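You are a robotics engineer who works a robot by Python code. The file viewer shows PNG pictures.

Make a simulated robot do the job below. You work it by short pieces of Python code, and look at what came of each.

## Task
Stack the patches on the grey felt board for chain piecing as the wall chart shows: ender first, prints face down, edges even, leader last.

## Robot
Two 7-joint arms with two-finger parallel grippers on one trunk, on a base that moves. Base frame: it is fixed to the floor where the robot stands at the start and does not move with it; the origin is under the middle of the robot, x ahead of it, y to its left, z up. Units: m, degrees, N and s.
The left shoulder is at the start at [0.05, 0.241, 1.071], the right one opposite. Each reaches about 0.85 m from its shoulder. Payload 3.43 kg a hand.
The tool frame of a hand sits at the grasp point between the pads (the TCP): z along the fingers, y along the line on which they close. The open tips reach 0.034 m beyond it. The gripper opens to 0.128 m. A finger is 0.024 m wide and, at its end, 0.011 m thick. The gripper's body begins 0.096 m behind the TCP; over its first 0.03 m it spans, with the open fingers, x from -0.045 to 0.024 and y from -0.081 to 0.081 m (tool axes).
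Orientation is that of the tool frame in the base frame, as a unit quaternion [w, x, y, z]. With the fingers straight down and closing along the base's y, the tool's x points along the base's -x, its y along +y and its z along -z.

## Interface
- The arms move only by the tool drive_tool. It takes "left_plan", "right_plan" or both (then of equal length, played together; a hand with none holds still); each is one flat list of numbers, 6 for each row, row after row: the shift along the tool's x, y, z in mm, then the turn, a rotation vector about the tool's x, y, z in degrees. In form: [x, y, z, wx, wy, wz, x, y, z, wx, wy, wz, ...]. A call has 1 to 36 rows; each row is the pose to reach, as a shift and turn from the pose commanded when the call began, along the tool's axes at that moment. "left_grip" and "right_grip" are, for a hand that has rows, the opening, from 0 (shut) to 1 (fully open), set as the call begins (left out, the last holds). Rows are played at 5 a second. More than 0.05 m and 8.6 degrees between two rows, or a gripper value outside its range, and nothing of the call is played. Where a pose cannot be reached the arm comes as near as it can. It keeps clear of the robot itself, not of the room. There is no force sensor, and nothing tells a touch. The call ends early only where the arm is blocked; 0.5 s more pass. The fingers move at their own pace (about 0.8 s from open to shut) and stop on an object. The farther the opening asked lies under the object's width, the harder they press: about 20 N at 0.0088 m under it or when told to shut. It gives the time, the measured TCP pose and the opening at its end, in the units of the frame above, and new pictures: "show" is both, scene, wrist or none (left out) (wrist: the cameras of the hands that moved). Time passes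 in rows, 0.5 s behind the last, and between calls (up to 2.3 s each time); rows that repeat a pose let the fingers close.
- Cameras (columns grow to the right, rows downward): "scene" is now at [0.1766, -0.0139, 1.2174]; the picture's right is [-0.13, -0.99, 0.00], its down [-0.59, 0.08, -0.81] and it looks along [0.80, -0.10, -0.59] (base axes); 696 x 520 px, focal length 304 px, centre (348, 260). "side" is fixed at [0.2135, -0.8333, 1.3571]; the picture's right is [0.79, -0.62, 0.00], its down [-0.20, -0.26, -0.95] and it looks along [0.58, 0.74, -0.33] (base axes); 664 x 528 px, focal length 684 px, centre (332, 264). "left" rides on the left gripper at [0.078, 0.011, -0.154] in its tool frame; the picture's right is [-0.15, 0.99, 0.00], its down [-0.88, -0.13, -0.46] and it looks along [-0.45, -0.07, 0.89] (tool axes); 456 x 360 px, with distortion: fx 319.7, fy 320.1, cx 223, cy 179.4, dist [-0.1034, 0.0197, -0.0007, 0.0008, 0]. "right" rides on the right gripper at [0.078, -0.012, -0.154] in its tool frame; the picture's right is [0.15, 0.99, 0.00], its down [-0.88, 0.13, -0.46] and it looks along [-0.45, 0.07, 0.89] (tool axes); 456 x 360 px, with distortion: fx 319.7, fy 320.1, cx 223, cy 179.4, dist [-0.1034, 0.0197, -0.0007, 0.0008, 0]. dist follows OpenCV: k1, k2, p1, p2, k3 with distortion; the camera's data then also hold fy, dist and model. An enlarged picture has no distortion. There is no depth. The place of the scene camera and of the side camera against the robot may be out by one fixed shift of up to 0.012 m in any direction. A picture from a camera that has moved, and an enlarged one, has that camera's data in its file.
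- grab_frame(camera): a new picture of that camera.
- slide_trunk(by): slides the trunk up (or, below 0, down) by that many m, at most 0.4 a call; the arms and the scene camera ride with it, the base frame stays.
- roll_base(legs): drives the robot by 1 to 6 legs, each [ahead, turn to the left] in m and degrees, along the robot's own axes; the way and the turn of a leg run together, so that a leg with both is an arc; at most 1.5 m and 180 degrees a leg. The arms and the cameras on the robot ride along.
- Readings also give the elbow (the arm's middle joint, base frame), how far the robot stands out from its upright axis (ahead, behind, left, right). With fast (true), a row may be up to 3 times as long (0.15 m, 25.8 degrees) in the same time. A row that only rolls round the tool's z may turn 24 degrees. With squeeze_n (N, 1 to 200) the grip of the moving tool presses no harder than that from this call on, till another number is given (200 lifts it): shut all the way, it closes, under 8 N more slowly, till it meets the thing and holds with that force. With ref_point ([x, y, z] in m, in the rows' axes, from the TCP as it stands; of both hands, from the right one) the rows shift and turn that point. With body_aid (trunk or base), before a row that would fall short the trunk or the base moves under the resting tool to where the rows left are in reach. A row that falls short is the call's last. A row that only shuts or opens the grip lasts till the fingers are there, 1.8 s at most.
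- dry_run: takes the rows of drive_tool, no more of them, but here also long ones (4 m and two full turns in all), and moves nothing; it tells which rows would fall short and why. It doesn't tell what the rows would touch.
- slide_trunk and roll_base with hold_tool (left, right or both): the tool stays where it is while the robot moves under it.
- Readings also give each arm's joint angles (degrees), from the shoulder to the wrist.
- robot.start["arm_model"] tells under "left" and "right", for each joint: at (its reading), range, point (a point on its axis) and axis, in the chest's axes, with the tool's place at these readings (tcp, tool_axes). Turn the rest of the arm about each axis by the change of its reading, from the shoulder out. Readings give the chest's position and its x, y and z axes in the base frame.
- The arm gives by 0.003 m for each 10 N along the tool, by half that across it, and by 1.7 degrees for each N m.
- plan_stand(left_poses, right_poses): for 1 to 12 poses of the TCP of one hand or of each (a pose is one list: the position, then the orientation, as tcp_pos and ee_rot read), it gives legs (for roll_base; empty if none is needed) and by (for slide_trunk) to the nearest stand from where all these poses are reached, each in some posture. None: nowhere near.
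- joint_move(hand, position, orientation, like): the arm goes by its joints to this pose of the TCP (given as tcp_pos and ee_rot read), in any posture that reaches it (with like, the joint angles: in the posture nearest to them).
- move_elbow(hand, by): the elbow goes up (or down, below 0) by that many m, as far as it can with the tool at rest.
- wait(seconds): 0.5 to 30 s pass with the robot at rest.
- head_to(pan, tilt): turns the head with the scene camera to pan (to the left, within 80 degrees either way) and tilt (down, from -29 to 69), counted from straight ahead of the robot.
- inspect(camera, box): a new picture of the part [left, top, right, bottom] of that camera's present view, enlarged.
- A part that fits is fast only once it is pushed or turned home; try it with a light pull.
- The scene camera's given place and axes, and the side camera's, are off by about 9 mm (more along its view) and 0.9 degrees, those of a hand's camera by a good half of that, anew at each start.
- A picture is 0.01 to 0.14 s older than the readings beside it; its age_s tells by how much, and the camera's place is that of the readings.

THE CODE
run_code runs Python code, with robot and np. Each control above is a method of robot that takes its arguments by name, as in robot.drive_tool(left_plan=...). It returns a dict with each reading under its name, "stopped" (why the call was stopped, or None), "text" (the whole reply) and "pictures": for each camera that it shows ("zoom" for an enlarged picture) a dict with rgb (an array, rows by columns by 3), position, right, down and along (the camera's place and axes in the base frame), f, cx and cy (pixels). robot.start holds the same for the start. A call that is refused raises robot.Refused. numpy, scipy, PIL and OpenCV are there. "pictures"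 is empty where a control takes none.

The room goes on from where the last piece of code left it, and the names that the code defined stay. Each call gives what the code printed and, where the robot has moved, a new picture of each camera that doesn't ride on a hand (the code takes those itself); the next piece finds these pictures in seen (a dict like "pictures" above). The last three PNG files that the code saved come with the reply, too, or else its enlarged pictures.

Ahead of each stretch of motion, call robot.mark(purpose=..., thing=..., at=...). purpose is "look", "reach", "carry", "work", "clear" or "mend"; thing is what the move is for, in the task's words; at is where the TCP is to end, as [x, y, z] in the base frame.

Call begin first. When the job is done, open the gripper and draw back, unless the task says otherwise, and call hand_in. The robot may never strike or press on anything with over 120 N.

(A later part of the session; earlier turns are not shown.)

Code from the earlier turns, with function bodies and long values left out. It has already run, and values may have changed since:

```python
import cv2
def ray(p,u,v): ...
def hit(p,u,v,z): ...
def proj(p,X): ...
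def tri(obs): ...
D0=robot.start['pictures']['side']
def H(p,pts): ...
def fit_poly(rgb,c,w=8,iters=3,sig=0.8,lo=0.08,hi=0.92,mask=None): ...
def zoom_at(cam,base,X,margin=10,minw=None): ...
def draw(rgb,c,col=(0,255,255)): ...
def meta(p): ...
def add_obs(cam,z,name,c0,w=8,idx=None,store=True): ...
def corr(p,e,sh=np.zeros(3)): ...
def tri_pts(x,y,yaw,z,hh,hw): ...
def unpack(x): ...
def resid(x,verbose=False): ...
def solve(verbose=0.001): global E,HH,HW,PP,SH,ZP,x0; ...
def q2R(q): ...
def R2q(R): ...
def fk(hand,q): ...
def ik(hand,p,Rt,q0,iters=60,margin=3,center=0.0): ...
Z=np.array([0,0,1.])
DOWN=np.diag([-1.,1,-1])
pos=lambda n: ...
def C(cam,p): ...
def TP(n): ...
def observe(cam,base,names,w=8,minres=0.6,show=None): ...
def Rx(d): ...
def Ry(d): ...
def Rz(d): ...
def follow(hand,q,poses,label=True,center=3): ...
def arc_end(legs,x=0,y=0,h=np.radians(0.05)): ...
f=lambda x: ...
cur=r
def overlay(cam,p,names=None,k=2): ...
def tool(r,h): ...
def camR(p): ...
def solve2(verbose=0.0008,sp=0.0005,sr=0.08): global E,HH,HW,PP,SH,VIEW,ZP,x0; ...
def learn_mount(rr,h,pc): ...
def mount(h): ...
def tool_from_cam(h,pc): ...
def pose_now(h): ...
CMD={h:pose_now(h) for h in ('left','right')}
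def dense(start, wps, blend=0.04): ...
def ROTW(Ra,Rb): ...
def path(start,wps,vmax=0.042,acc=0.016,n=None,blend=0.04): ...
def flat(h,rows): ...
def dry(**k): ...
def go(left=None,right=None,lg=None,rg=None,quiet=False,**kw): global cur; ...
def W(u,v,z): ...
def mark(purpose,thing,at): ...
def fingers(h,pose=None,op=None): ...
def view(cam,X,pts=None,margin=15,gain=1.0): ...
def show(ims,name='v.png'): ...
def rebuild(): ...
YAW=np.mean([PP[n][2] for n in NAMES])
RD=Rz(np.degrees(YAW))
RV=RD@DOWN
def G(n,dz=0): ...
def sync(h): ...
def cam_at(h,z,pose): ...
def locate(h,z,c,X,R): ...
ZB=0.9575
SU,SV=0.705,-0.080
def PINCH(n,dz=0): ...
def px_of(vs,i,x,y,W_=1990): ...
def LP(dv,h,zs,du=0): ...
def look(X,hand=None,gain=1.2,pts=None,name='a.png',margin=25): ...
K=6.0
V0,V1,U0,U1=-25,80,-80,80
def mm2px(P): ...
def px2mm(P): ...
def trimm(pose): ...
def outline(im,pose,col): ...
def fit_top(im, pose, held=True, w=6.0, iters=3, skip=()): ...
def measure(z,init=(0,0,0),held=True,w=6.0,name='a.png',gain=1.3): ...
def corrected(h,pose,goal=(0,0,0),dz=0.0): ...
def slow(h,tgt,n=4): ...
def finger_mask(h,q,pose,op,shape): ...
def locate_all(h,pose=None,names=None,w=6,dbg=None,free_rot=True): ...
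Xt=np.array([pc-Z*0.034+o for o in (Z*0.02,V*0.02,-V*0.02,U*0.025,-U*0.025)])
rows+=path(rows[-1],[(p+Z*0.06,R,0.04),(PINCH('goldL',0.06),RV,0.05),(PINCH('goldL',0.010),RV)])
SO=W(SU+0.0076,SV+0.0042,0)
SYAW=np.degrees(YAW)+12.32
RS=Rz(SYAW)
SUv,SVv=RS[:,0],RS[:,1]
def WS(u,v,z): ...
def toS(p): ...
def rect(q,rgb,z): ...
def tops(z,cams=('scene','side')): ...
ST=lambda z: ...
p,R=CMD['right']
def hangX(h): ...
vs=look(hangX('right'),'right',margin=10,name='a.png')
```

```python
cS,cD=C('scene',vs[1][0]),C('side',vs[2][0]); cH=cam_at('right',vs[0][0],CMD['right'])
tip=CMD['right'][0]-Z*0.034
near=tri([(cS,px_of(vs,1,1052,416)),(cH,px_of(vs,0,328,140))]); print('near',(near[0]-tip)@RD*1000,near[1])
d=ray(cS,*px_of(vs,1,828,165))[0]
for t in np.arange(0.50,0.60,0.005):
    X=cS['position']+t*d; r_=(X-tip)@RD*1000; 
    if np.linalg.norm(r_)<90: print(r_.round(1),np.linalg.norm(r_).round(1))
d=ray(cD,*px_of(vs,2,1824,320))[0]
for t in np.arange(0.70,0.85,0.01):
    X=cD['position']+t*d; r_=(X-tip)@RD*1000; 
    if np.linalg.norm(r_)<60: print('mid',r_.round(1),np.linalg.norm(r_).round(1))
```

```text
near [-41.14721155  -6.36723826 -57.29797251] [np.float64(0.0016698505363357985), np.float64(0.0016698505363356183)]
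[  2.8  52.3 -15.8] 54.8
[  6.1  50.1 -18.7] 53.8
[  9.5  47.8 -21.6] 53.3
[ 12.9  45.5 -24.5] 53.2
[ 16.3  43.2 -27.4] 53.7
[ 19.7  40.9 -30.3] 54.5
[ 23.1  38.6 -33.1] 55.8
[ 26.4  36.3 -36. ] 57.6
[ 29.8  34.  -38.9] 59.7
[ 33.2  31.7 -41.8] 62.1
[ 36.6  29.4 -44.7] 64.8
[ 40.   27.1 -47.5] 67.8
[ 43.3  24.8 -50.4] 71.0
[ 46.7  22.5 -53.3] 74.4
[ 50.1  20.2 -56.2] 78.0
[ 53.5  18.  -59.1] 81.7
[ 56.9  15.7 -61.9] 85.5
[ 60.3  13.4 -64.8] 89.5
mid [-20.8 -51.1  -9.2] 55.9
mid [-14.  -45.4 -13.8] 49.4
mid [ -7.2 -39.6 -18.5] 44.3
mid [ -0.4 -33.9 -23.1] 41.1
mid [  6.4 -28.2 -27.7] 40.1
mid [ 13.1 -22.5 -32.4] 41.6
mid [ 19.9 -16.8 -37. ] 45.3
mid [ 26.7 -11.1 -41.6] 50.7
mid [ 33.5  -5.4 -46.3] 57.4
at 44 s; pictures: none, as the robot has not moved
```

```python
RC=RS@DOWN; RP=RS@Rz(180)@DOWN
def LP(dv,h,zs,du=0): return WS(du/1000,dv/1000,zs+0.034+h/1000)
zs=ZB+0.001
rows=path(CMD['right'],[(LP(-75,78,zs),RC,0.03),(LP(-48,66,zs),RC)],vmax=0.03,acc=0.012)
rows+=[(LP(dv,h,zs),RC) for dv,h in ((-41,56),(-32,49),(-22,43),(-12,37),(-2,31),(7,26),(15,21),(21,17),(25,14))]
d=dry(right=rows)
go(right=rows)
m=measure(zs+0.001,(0,-4,0),w=8)
```

```text
every row is in reach
right t 48.6 pos uv [ 0.709  -0.0502  1.0066] err mm [1.8 1.2 0.1] deg [ 0.32  0.16 -0.18] open 0.0019 q [115.6, 8.3, -112.4, 96.0, -65.1, 70.5, -116.1] elb z 1.334
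scene u,v,yaw [-1.81 -2.01 -2.63] inliers [0.67, 0.87, 0.67]
side u,v,yaw [-1.96 -4.9  -4.34] inliers [0.38, 0.53, 0.27]
at 49 s; pictures: scene, side, a.png
```

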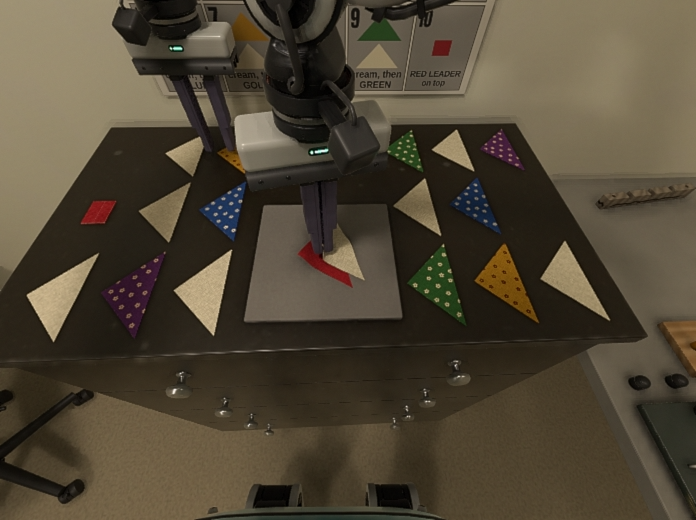

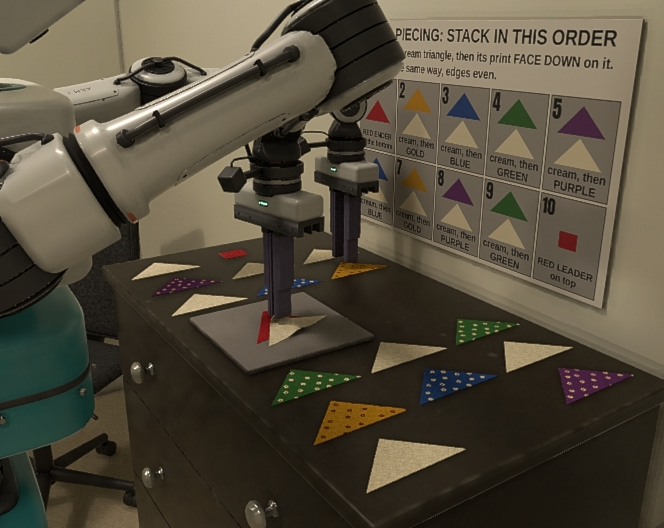

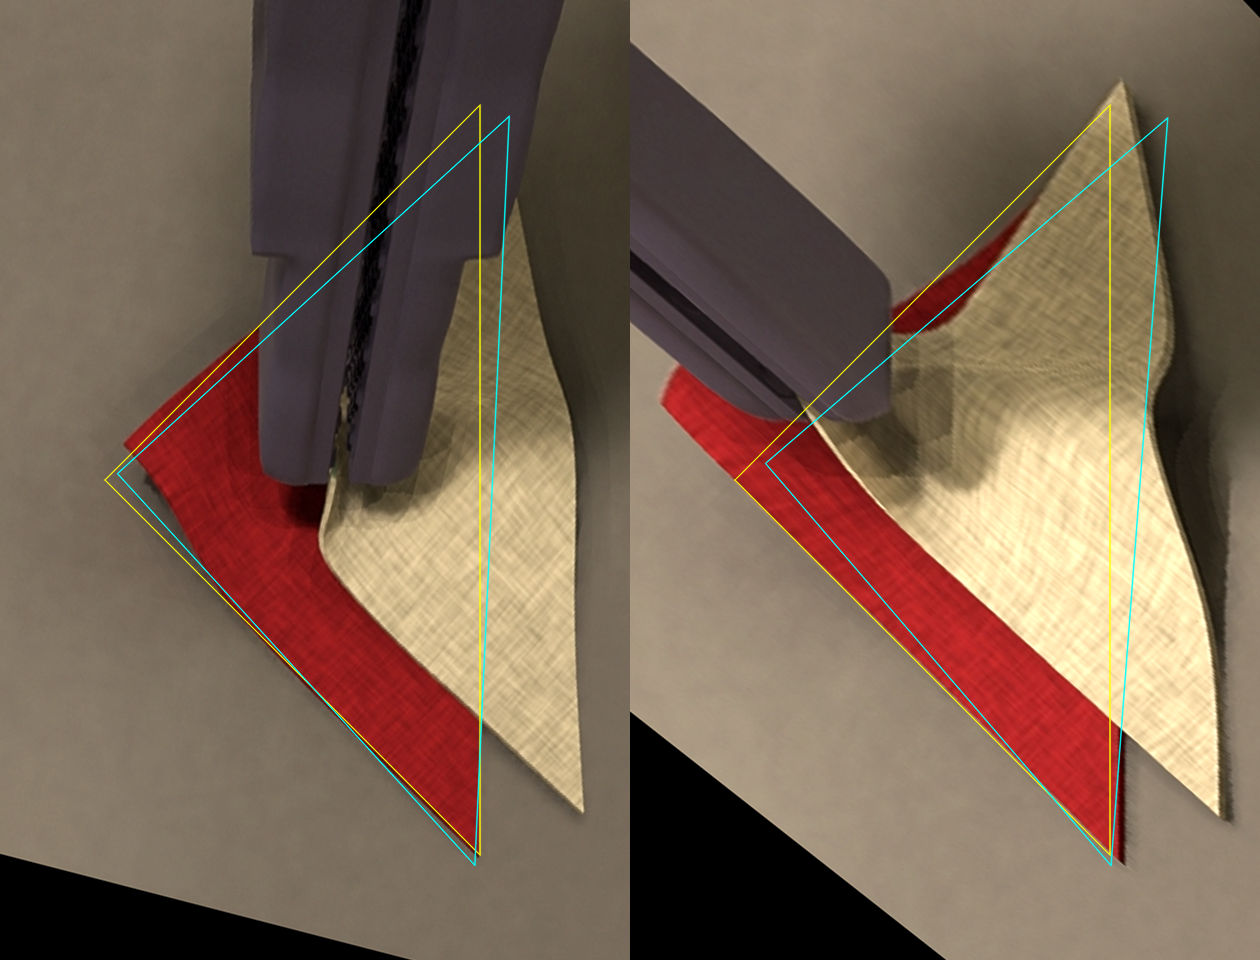

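```python
rows=path(CMD['right'],[(LP(34,10,zs,-1),Rz(-5)@RC)],n=5)
go(right=rows)
vs=look(ST(zs+0.003),'right',gain=1.2,margin=15,name='b.png')
m=measure(zs+0.001,(2,-4,4),w=5)
```

```text
right t 49.9 pos uv [ 0.706  -0.0422  1.0028] err mm [1.7 0.6 0.3] deg [-0.02  0.08 -0.11] open 0.0019 q [115.7, 6.5, -112.8, 95.4, -64.7, 70.0, -110.4] elb z 1.3344
scene u,v,yaw [ 4.16 -7.89  1.22] inliers [0.92, 1.0, 0.33]
side u,v,yaw [ 3.55 -4.68  5.76] inliers [0.67, 0.46, 0.47]
at 50 s; pictures: scene, side, b.png, a.png
```

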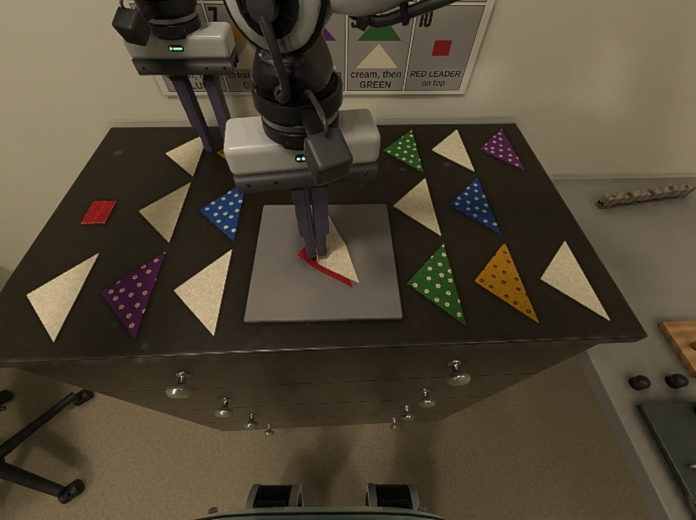

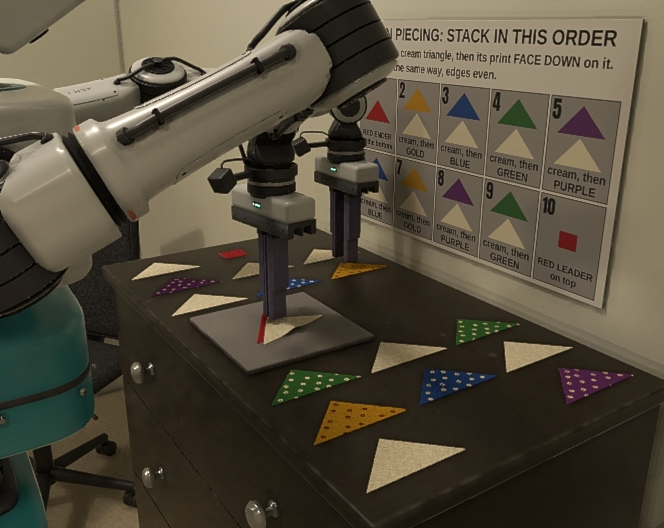

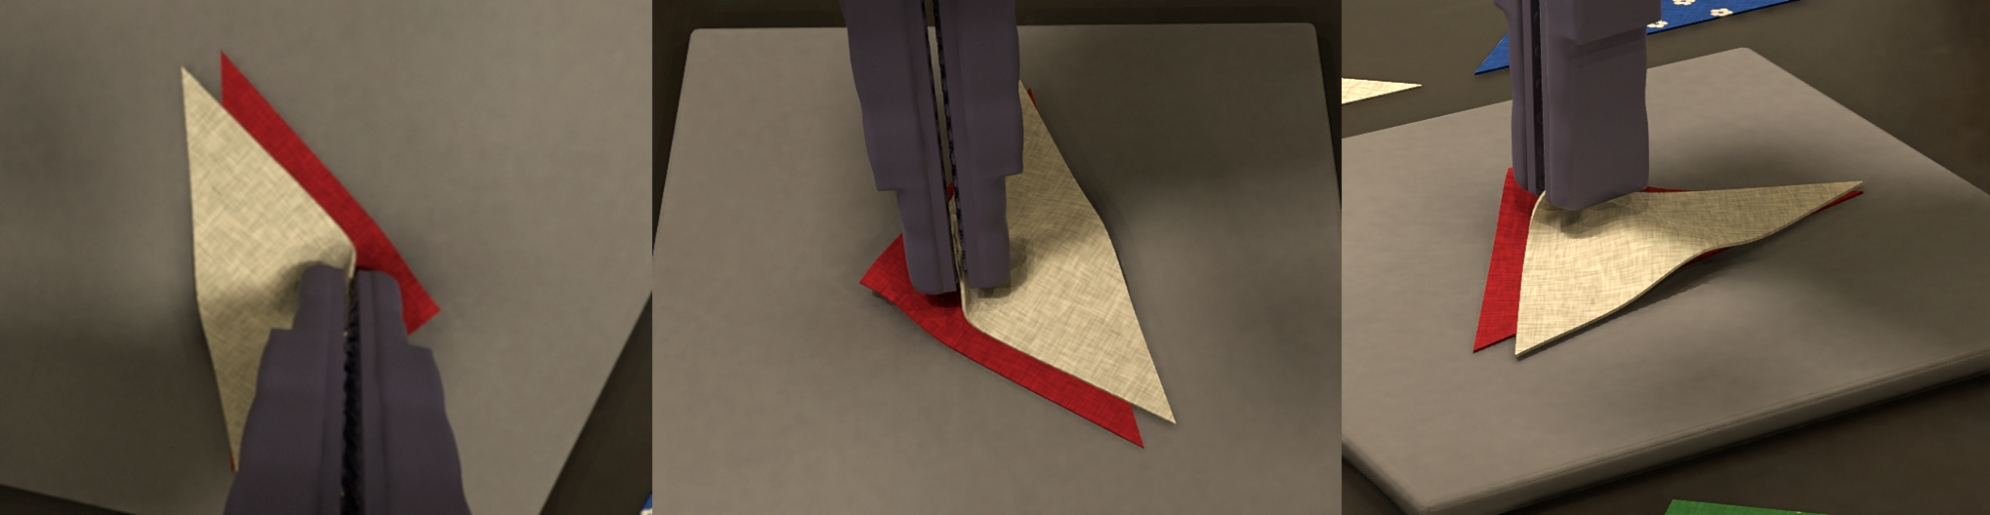

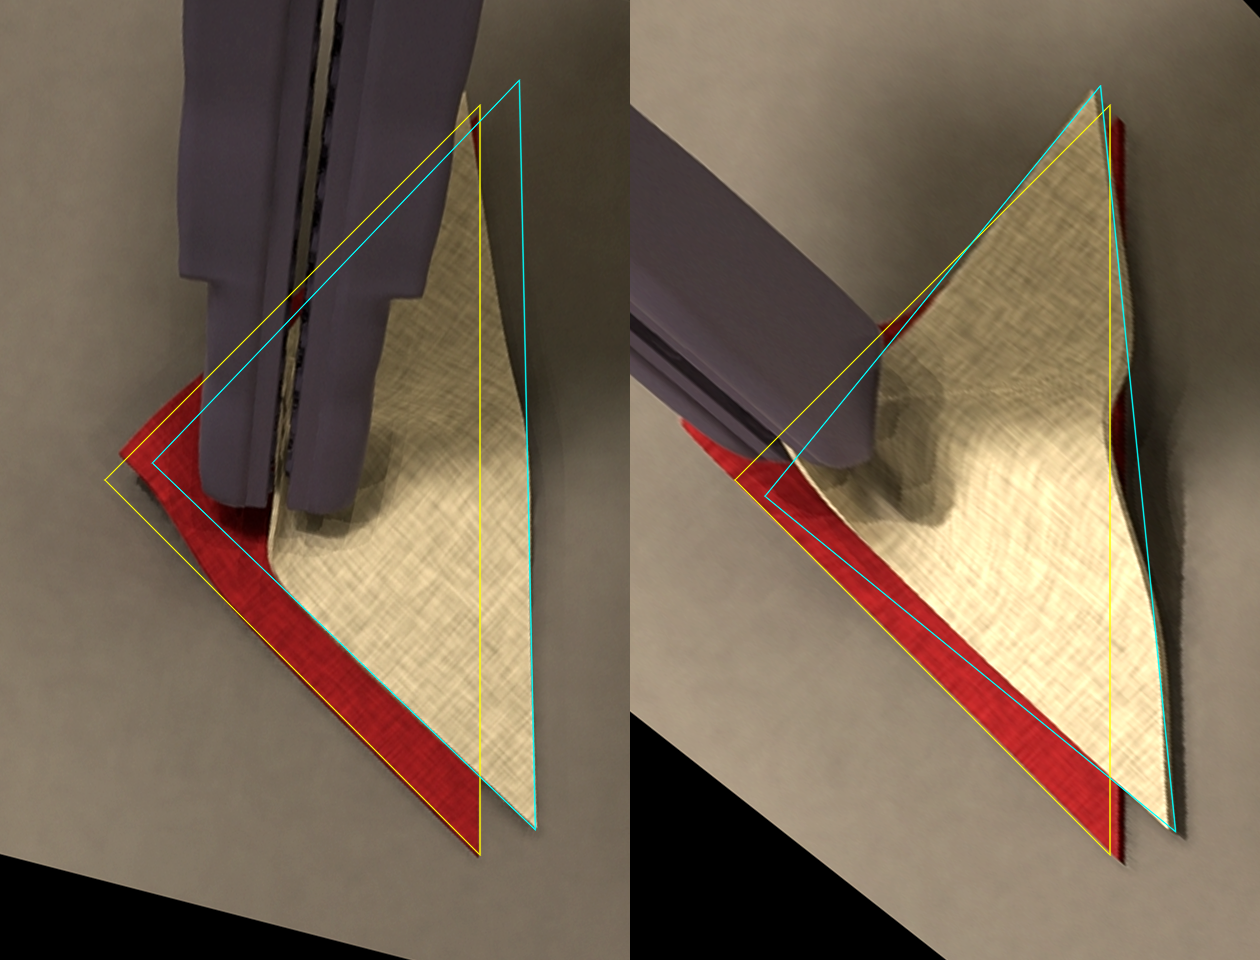

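```python
rows=path(CMD['right'],[(LP(38,9,zs,-2),Rz(-15)@RC)],n=5)
go(right=rows)
vs=look(ST(zs+0.003),'right',gain=1.2,margin=15,name='b.png')
m=measure(zs+0.001,(2,-2,2),w=4)
```

```text
right t 51.2 pos uv [ 0.7042 -0.0387  1.0003] err mm [ 1.6  0.4 -1.2] deg [-0.11  0.11  0.12] open 0.0019 q [116.2, 5.4, -113.6, 95.0, -63.8, 69.2, -100.6] elb z 1.3371
scene u,v,yaw [ 0.49 -1.25  1.09] inliers [0.53, 0.77, 0.8]
side u,v,yaw [ 0.12 -0.49  1.35] inliers [0.62, 0.53, 0.5]
at 51 s; pictures: scene, side, b.png, a.png
```

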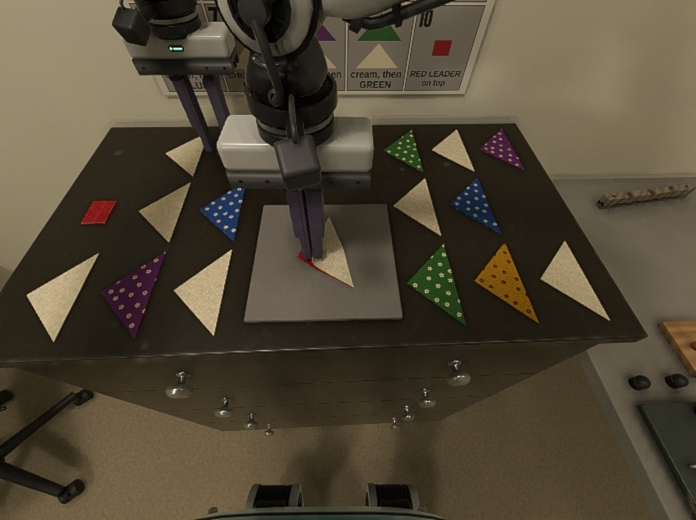

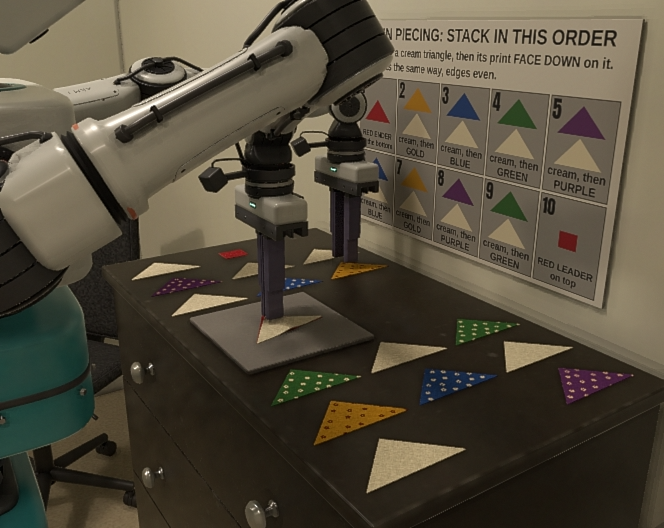

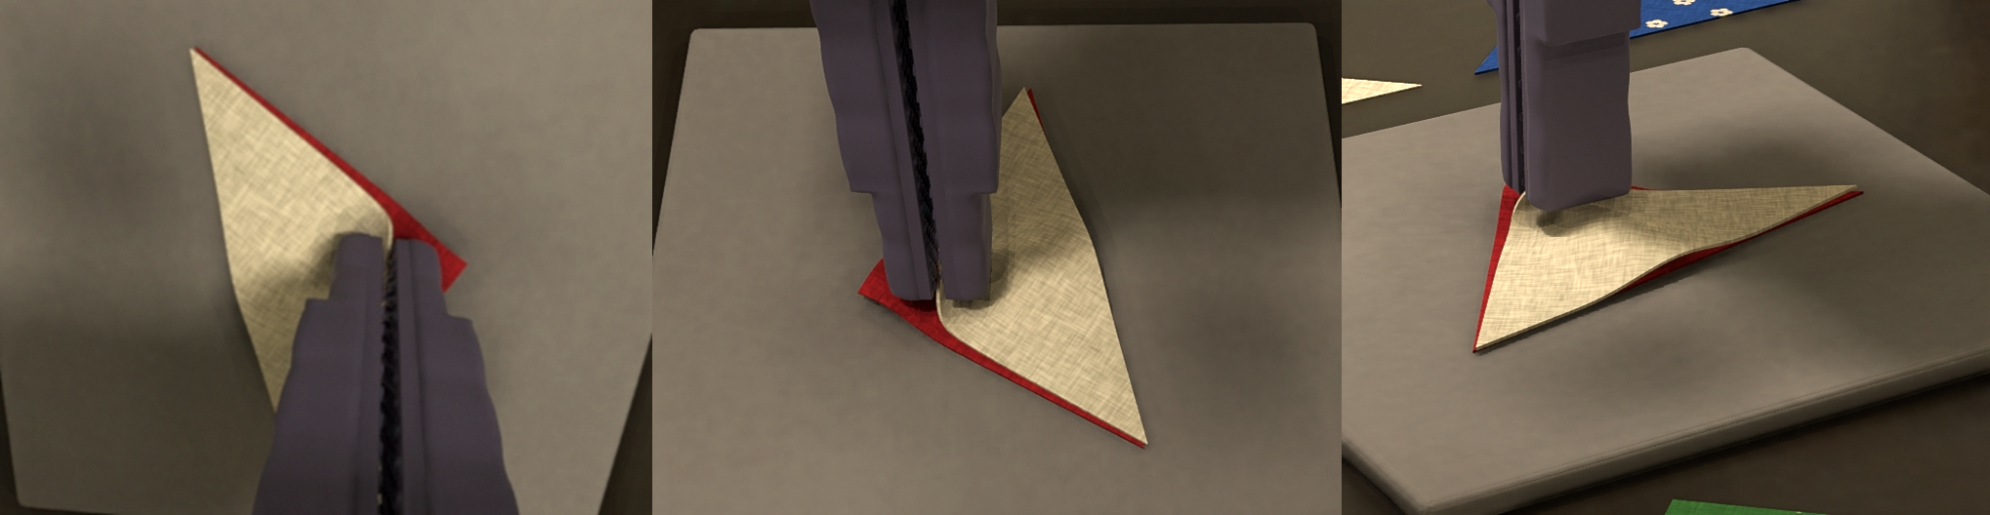

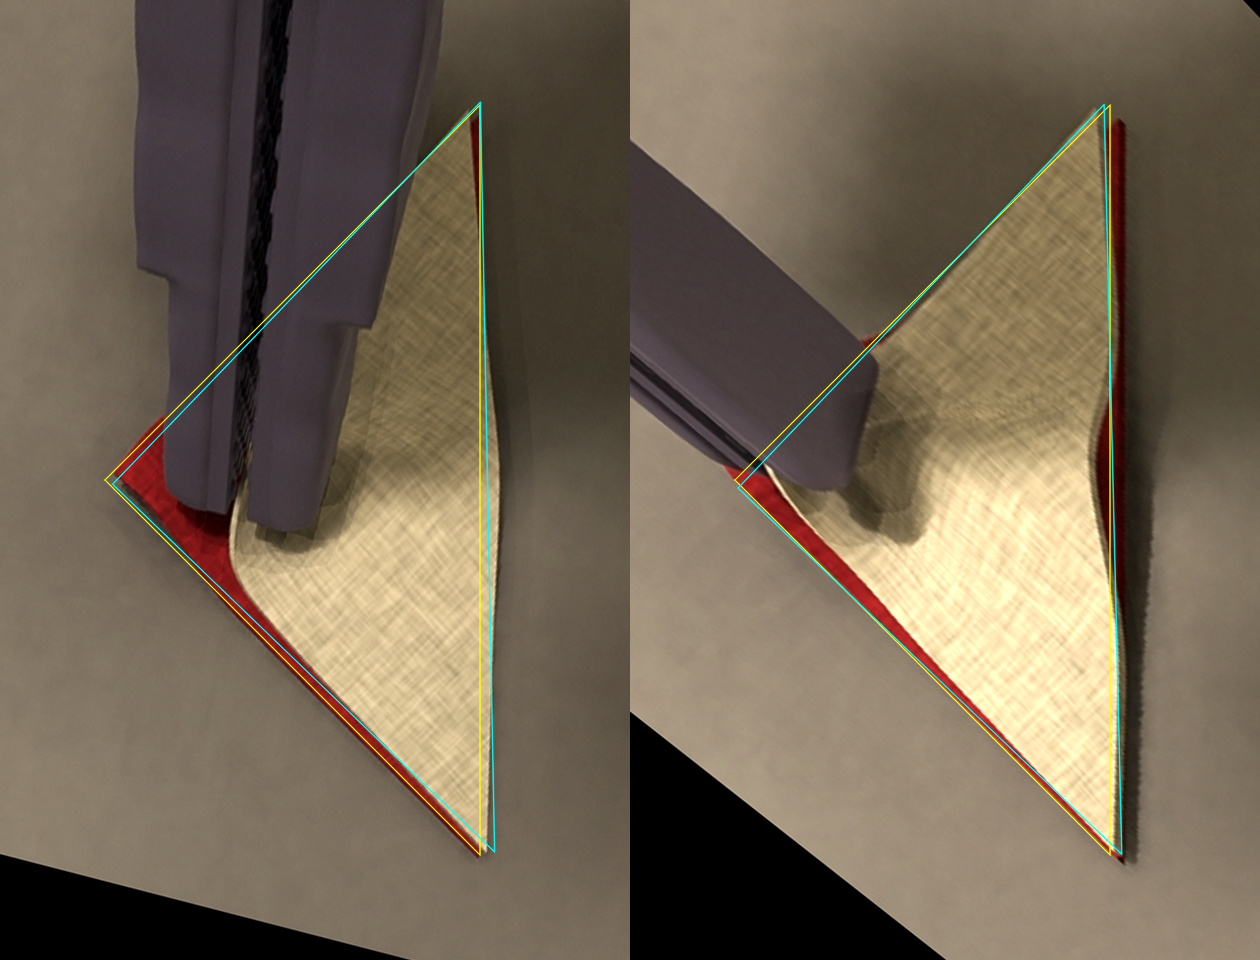

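```python
p,R=CMD['right']
mark('clear','cream triangle (pair 2)',p+Z*0.02)
go(right=[(p,R),(p+Z*0.001,R),(p+Z*0.008,Rz(5)@R),(p+Z*0.018,Rz(11)@R),(LP(36,30,zs),RC)],rg=0.045)
vs=look(ST(zs+0.005),'right',gain=1.2,margin=15,name='b.png')
```

```text
right t 53.1 pos uv [ 0.7059 -0.0425  1.0249] err mm [ 1.  -1.9  2.4] deg [-0.09 -0.04  0.12] open 0.045 q [116.9, 6.9, -110.5, 94.4, -63.4, 72.8, -116.2] elb z 1.3422
at 53 s; pictures: scene, side, b.png
```

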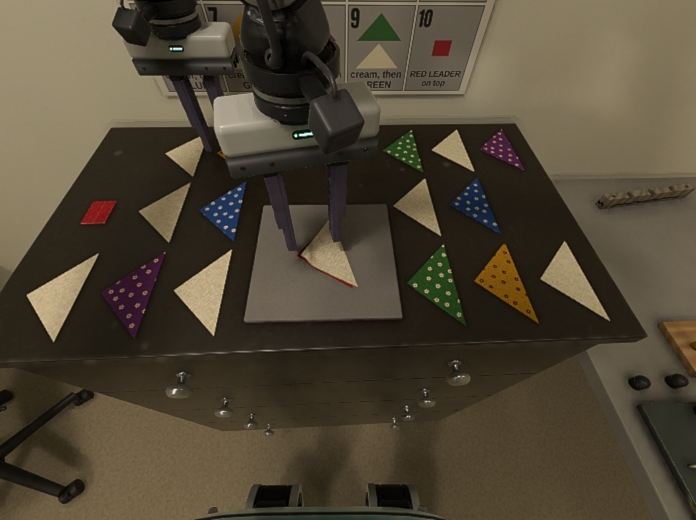

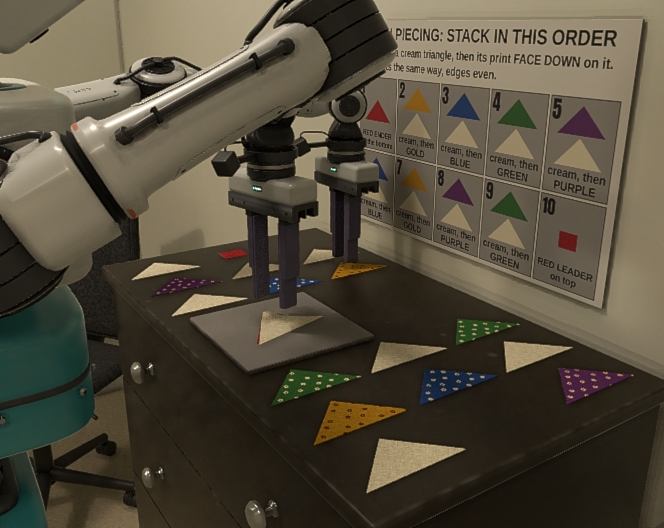

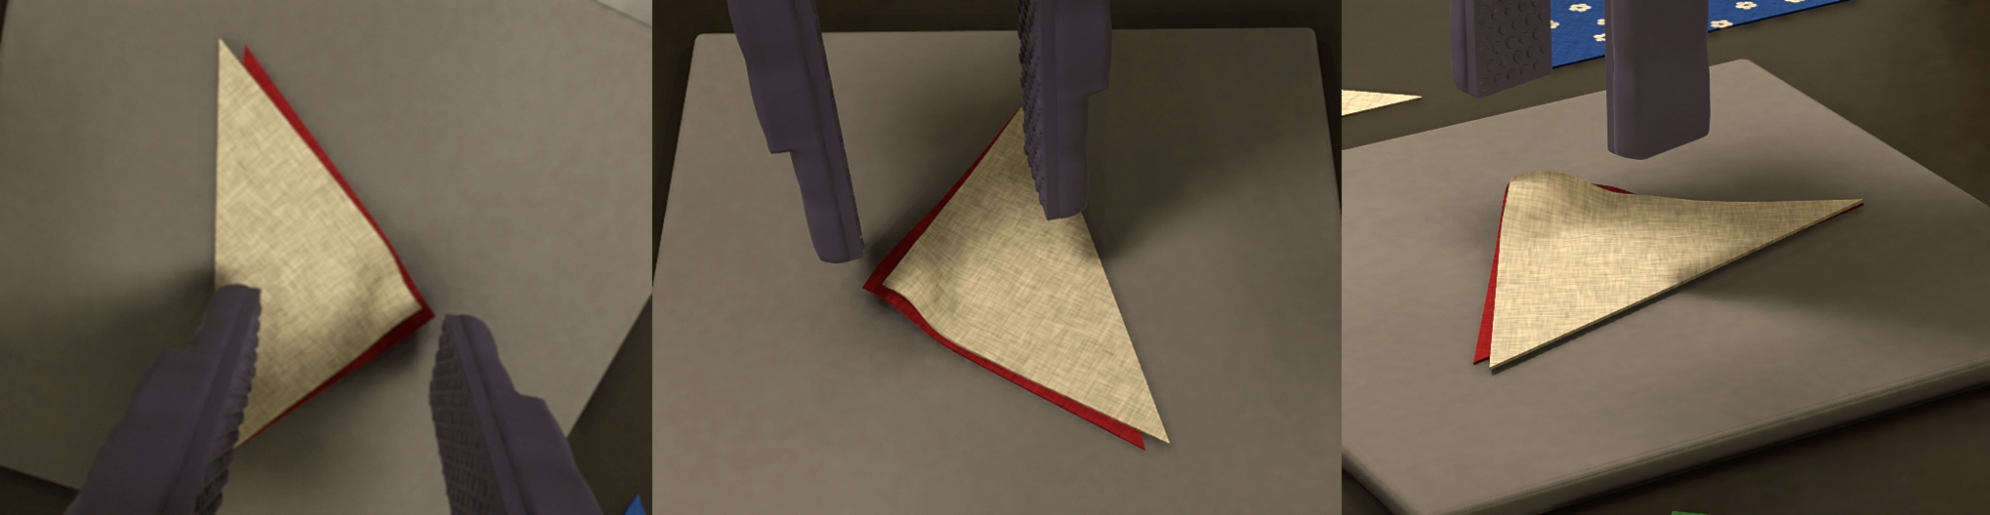

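```python
m=measure(zs+0.001,(0,-3,1),w=3)
```

```text
scene u,v,yaw [-0.44 -3.46  2.69] inliers [0.94, 1.0, 0.97]
side u,v,yaw [-0.23 -3.08  2.82] inliers [1.0, 1.0, 0.77]
at 53 s; pictures: a.png
```

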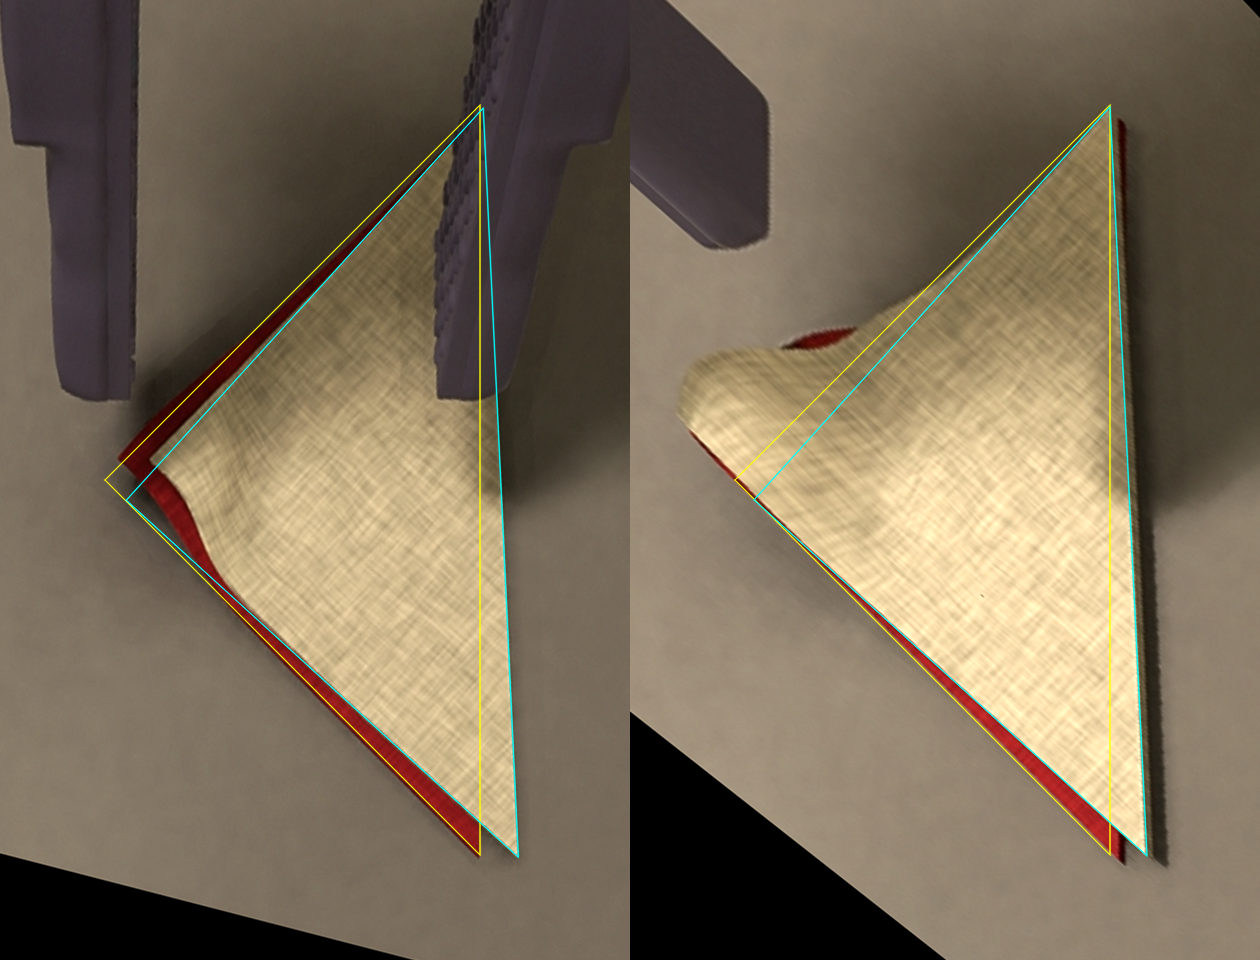

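```python
def on_patch(pose,vloc,z,flip=False):
    u,v,a=pose; R=Rz(a); return WS(u/1000,v/1000,z)+RS@R@np.array([0,vloc/1000,0]), R@(RP if flip else RC)
zt=ZB+0.034+0.0013
a0=on_patch((-0.3,-3.3,2.75),33,zt); a1=on_patch((0,0,0),33,zt)
mark('work','cream triangle (pair 2)',a1[0])
go(right=path(CMD['right'],[(a0[0]+Z*0.014,a0[1],0.01),a0],vmax=0.01,acc=0.005),rg=0.02)
m=measure(zs+0.001,(0,-3,2.7),w=3,held=True)
```

```text
right t 54.6 pos uv [ 0.7054 -0.0471  0.9941] err mm [0.9 0.1 1.3] deg [-0.14  0.04 -0.03] open 0.0287 q [114.0, 7.3, -112.5, 96.2, -67.0, 70.0, -117.4] elb z 1.3275
scene u,v,yaw [-3.12 -1.92  0.88] inliers [0.58, 1.0, 0.87]
side u,v,yaw [ 0.29 -5.12  5.15] inliers [0.8, 1.0, 0.39]
at 55 s; pictures: scene, side, a.png
```

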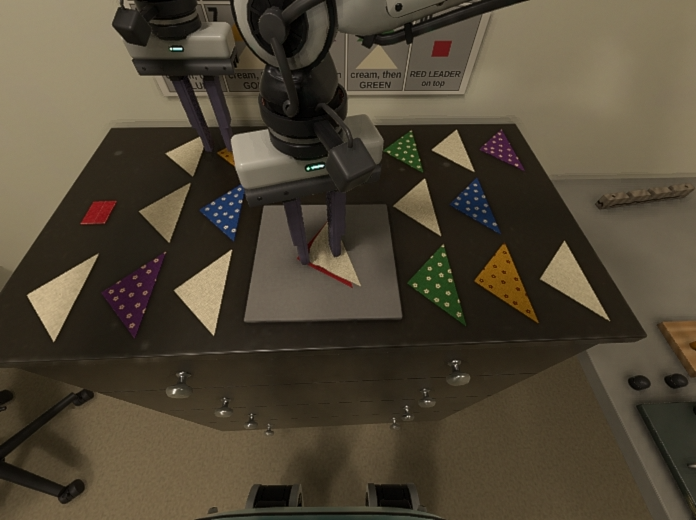

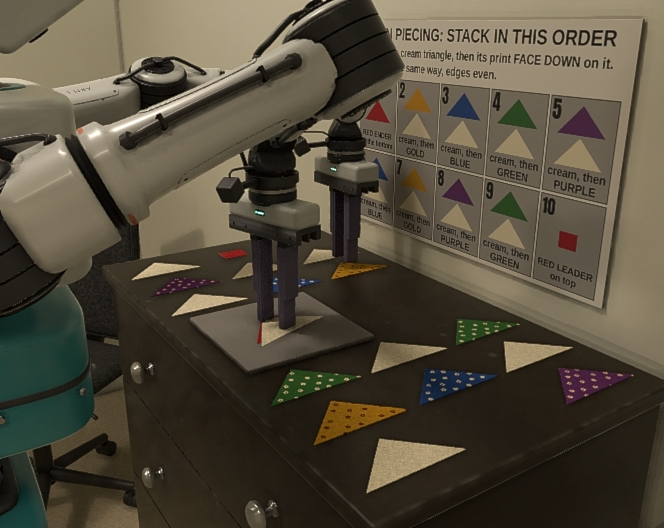

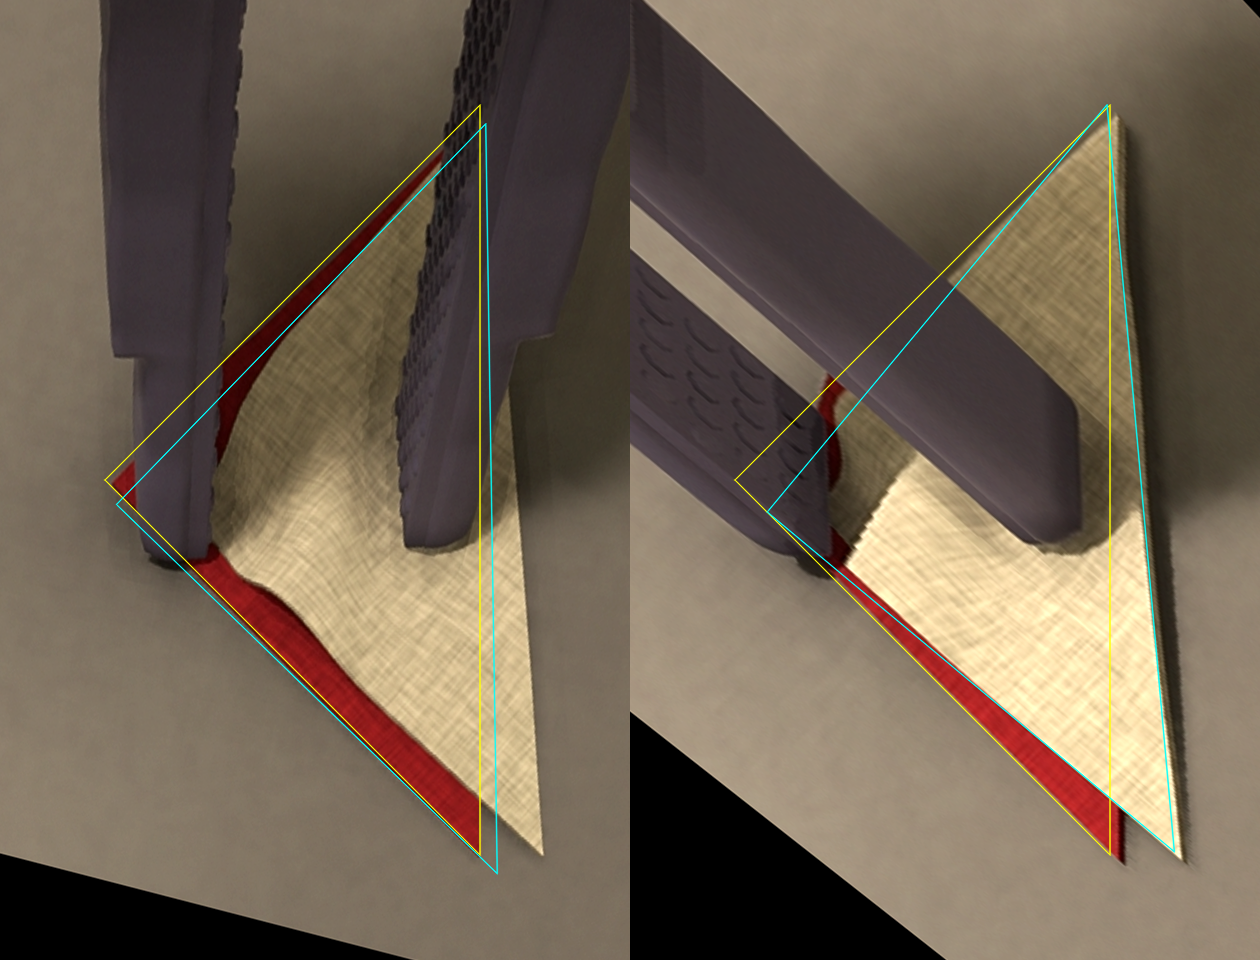

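```python
p,R=CMD['right']
mark('mend','cream triangle (pair 2)',LP(20,2,zs))
go(right=[(p+Z*0.002,R),(p+Z*0.008,R),(p+Z*0.02-SVv*0.004,R)],rg=0.034,squeeze_n=200)
go(right=path(CMD['right'],[on_patch((0.3,-5.5,5),24,zt+0.016)],n=2),rg=0.0)
m=measure(zs+0.001,(0,-5,5),w=3,held=True)
```

```text
right t 55.7 pos uv [ 0.7065 -0.0501  1.0144] err mm [1.2 1.1 1.6] deg [-0.15 -0.04 -0.06] open 0.0337 q [115.5, 8.5, -110.9, 96.3, -65.6, 72.2, -118.2] elb z 1.3313
right t 56.7 pos uv [ 0.708  -0.0571  1.0093] err mm [1.1 1.1 0.5] deg [-0.06 -0.12 -0.13] open 0.0 q [116.0, 9.6, -112.0, 97.2, -65.4, 71.2, -121.1] elb z 1.3329
scene u,v,yaw [ 2.14 -4.38  4.52] inliers [0.38, 1.0, 1.0]
side u,v,yaw [-0.34 -8.43  5.44] inliers [1.0, 1.0, 0.87]
at 57 s; pictures: scene, side, a.png
```

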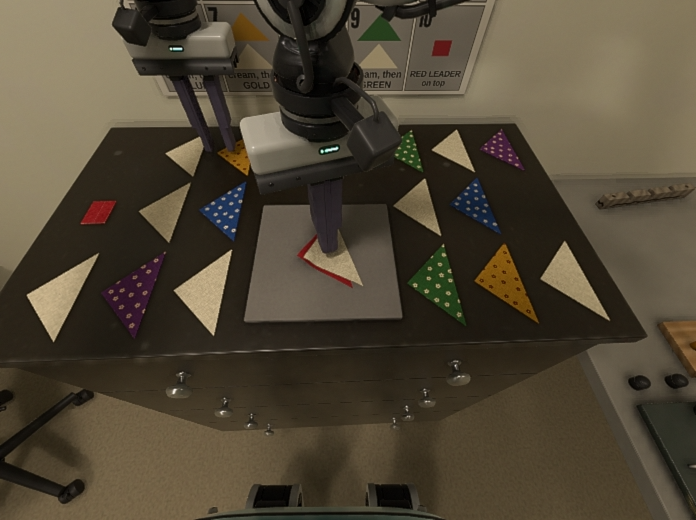

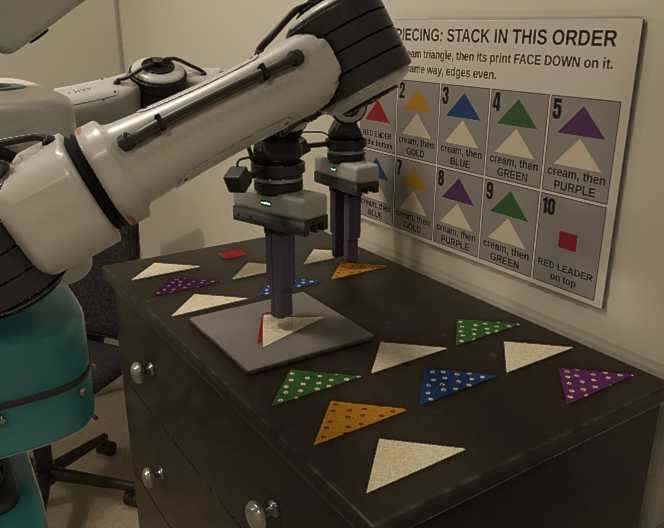

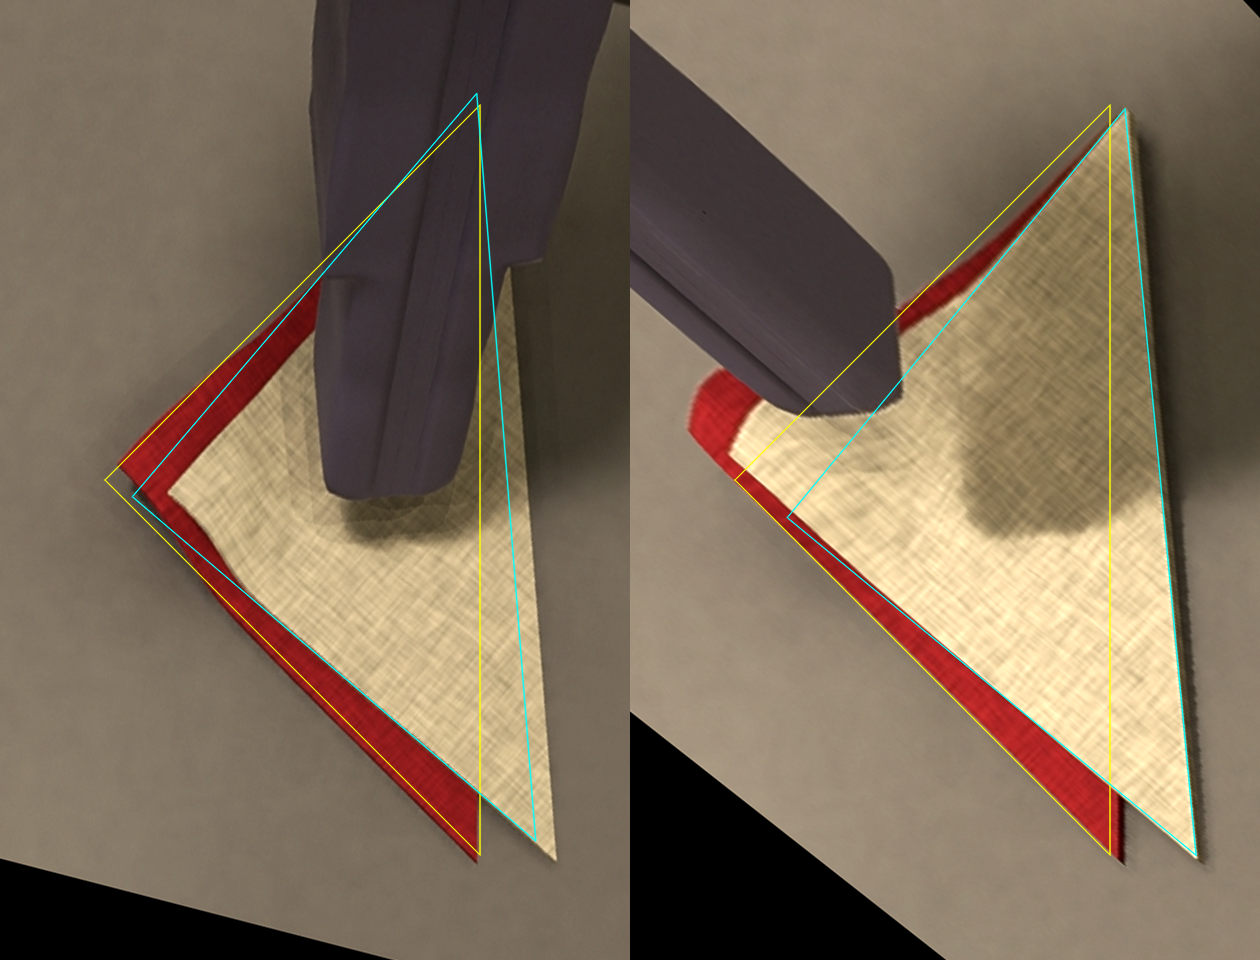

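```python
a0=on_patch((-0.3,-7.5,5.1),26,zt); a1=on_patch((0,0.3,0),26,zt)
go(right=path(CMD['right'],[(a0[0]+Z*0.005,a0[1],0.003),a0],vmax=0.008,acc=0.004)+[a0]+path(a0,[a1],n=5))
m=measure(zs+0.001,(0,0,0),w=4,held=True)
```

```text
right t 58.8 pos uv [ 0.7086 -0.0497  0.9933] err mm [1.6 0.4 0.5] deg [-0.06 -0.1   0.09] open 0.0 q [114.6, 7.6, -113.1, 96.1, -66.3, 69.7, -115.5] elb z 1.3289
scene u,v,yaw [ 1.04  0.06 -0.33] inliers [0.89, 1.0, 0]
side u,v,yaw [0.69 0.48 0.48] inliers [0.83, 1.0, 0.48]
at 59 s; pictures: scene, side, a.png
```

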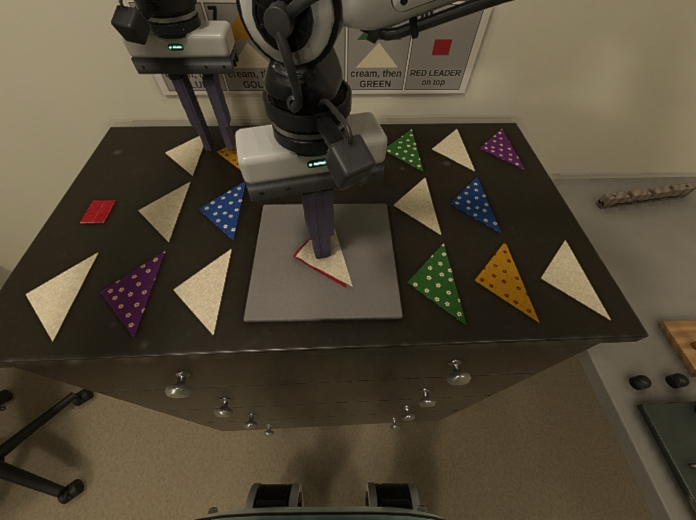

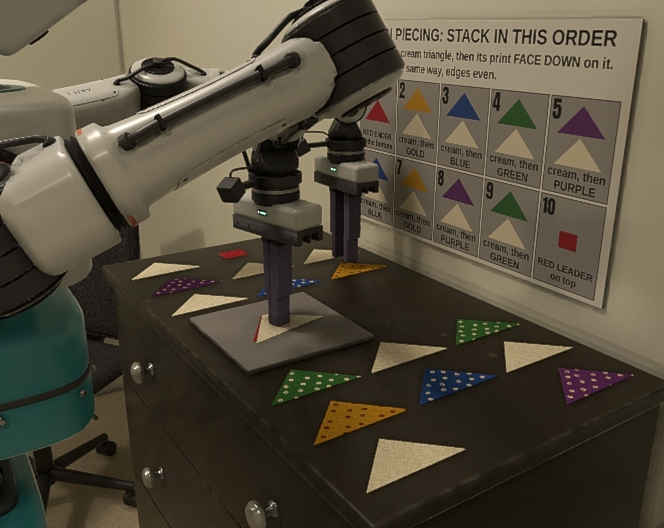

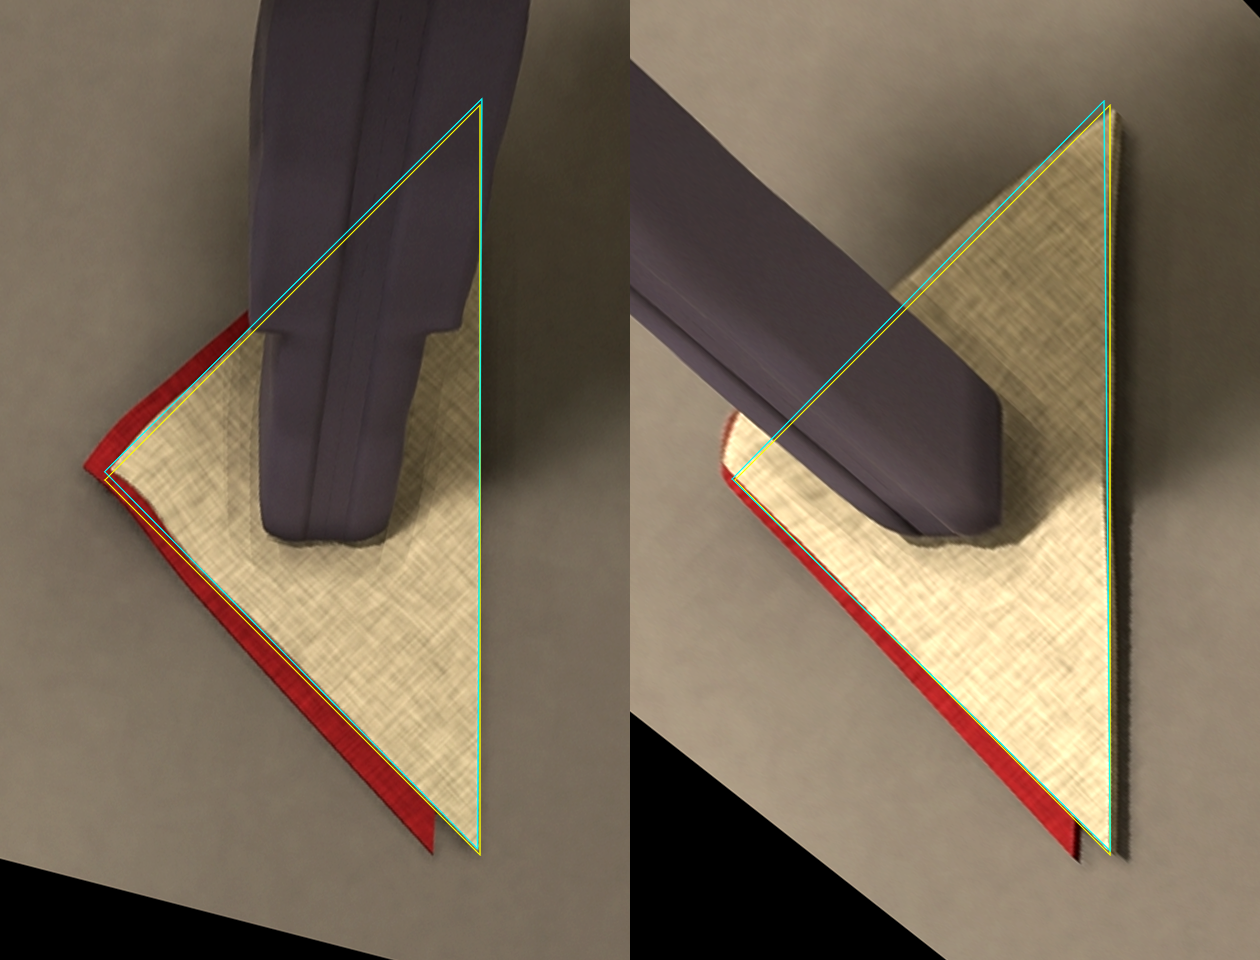

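```python
p,R=CMD['right']
go(right=path(CMD['right'],[(p+RS@[0.0022,0.0095,0],Rz(-5.7)@R)],n=6))
m=measure(zs+0.001,(0.5,10,-5.7),w=3,held=True)
```

```text
right t 60.2 pos uv [ 0.7083 -0.0411  0.9947] err mm [ 1.2 -0.8  1.9] deg [-0.07 -0.13  0.1 ] open 0.0 q [114.8, 5.9, -113.2, 94.7, -65.5, 69.5, -109.8] elb z 1.3268
scene u,v,yaw [-0.07  8.66 -5.86] inliers [1.0, 1.0, 0.67]
side u,v,yaw [ 0.25  9.28 -5.77] inliers [0.84, 1.0, 0.43]
at 60 s; pictures: scene, side, a.png
```

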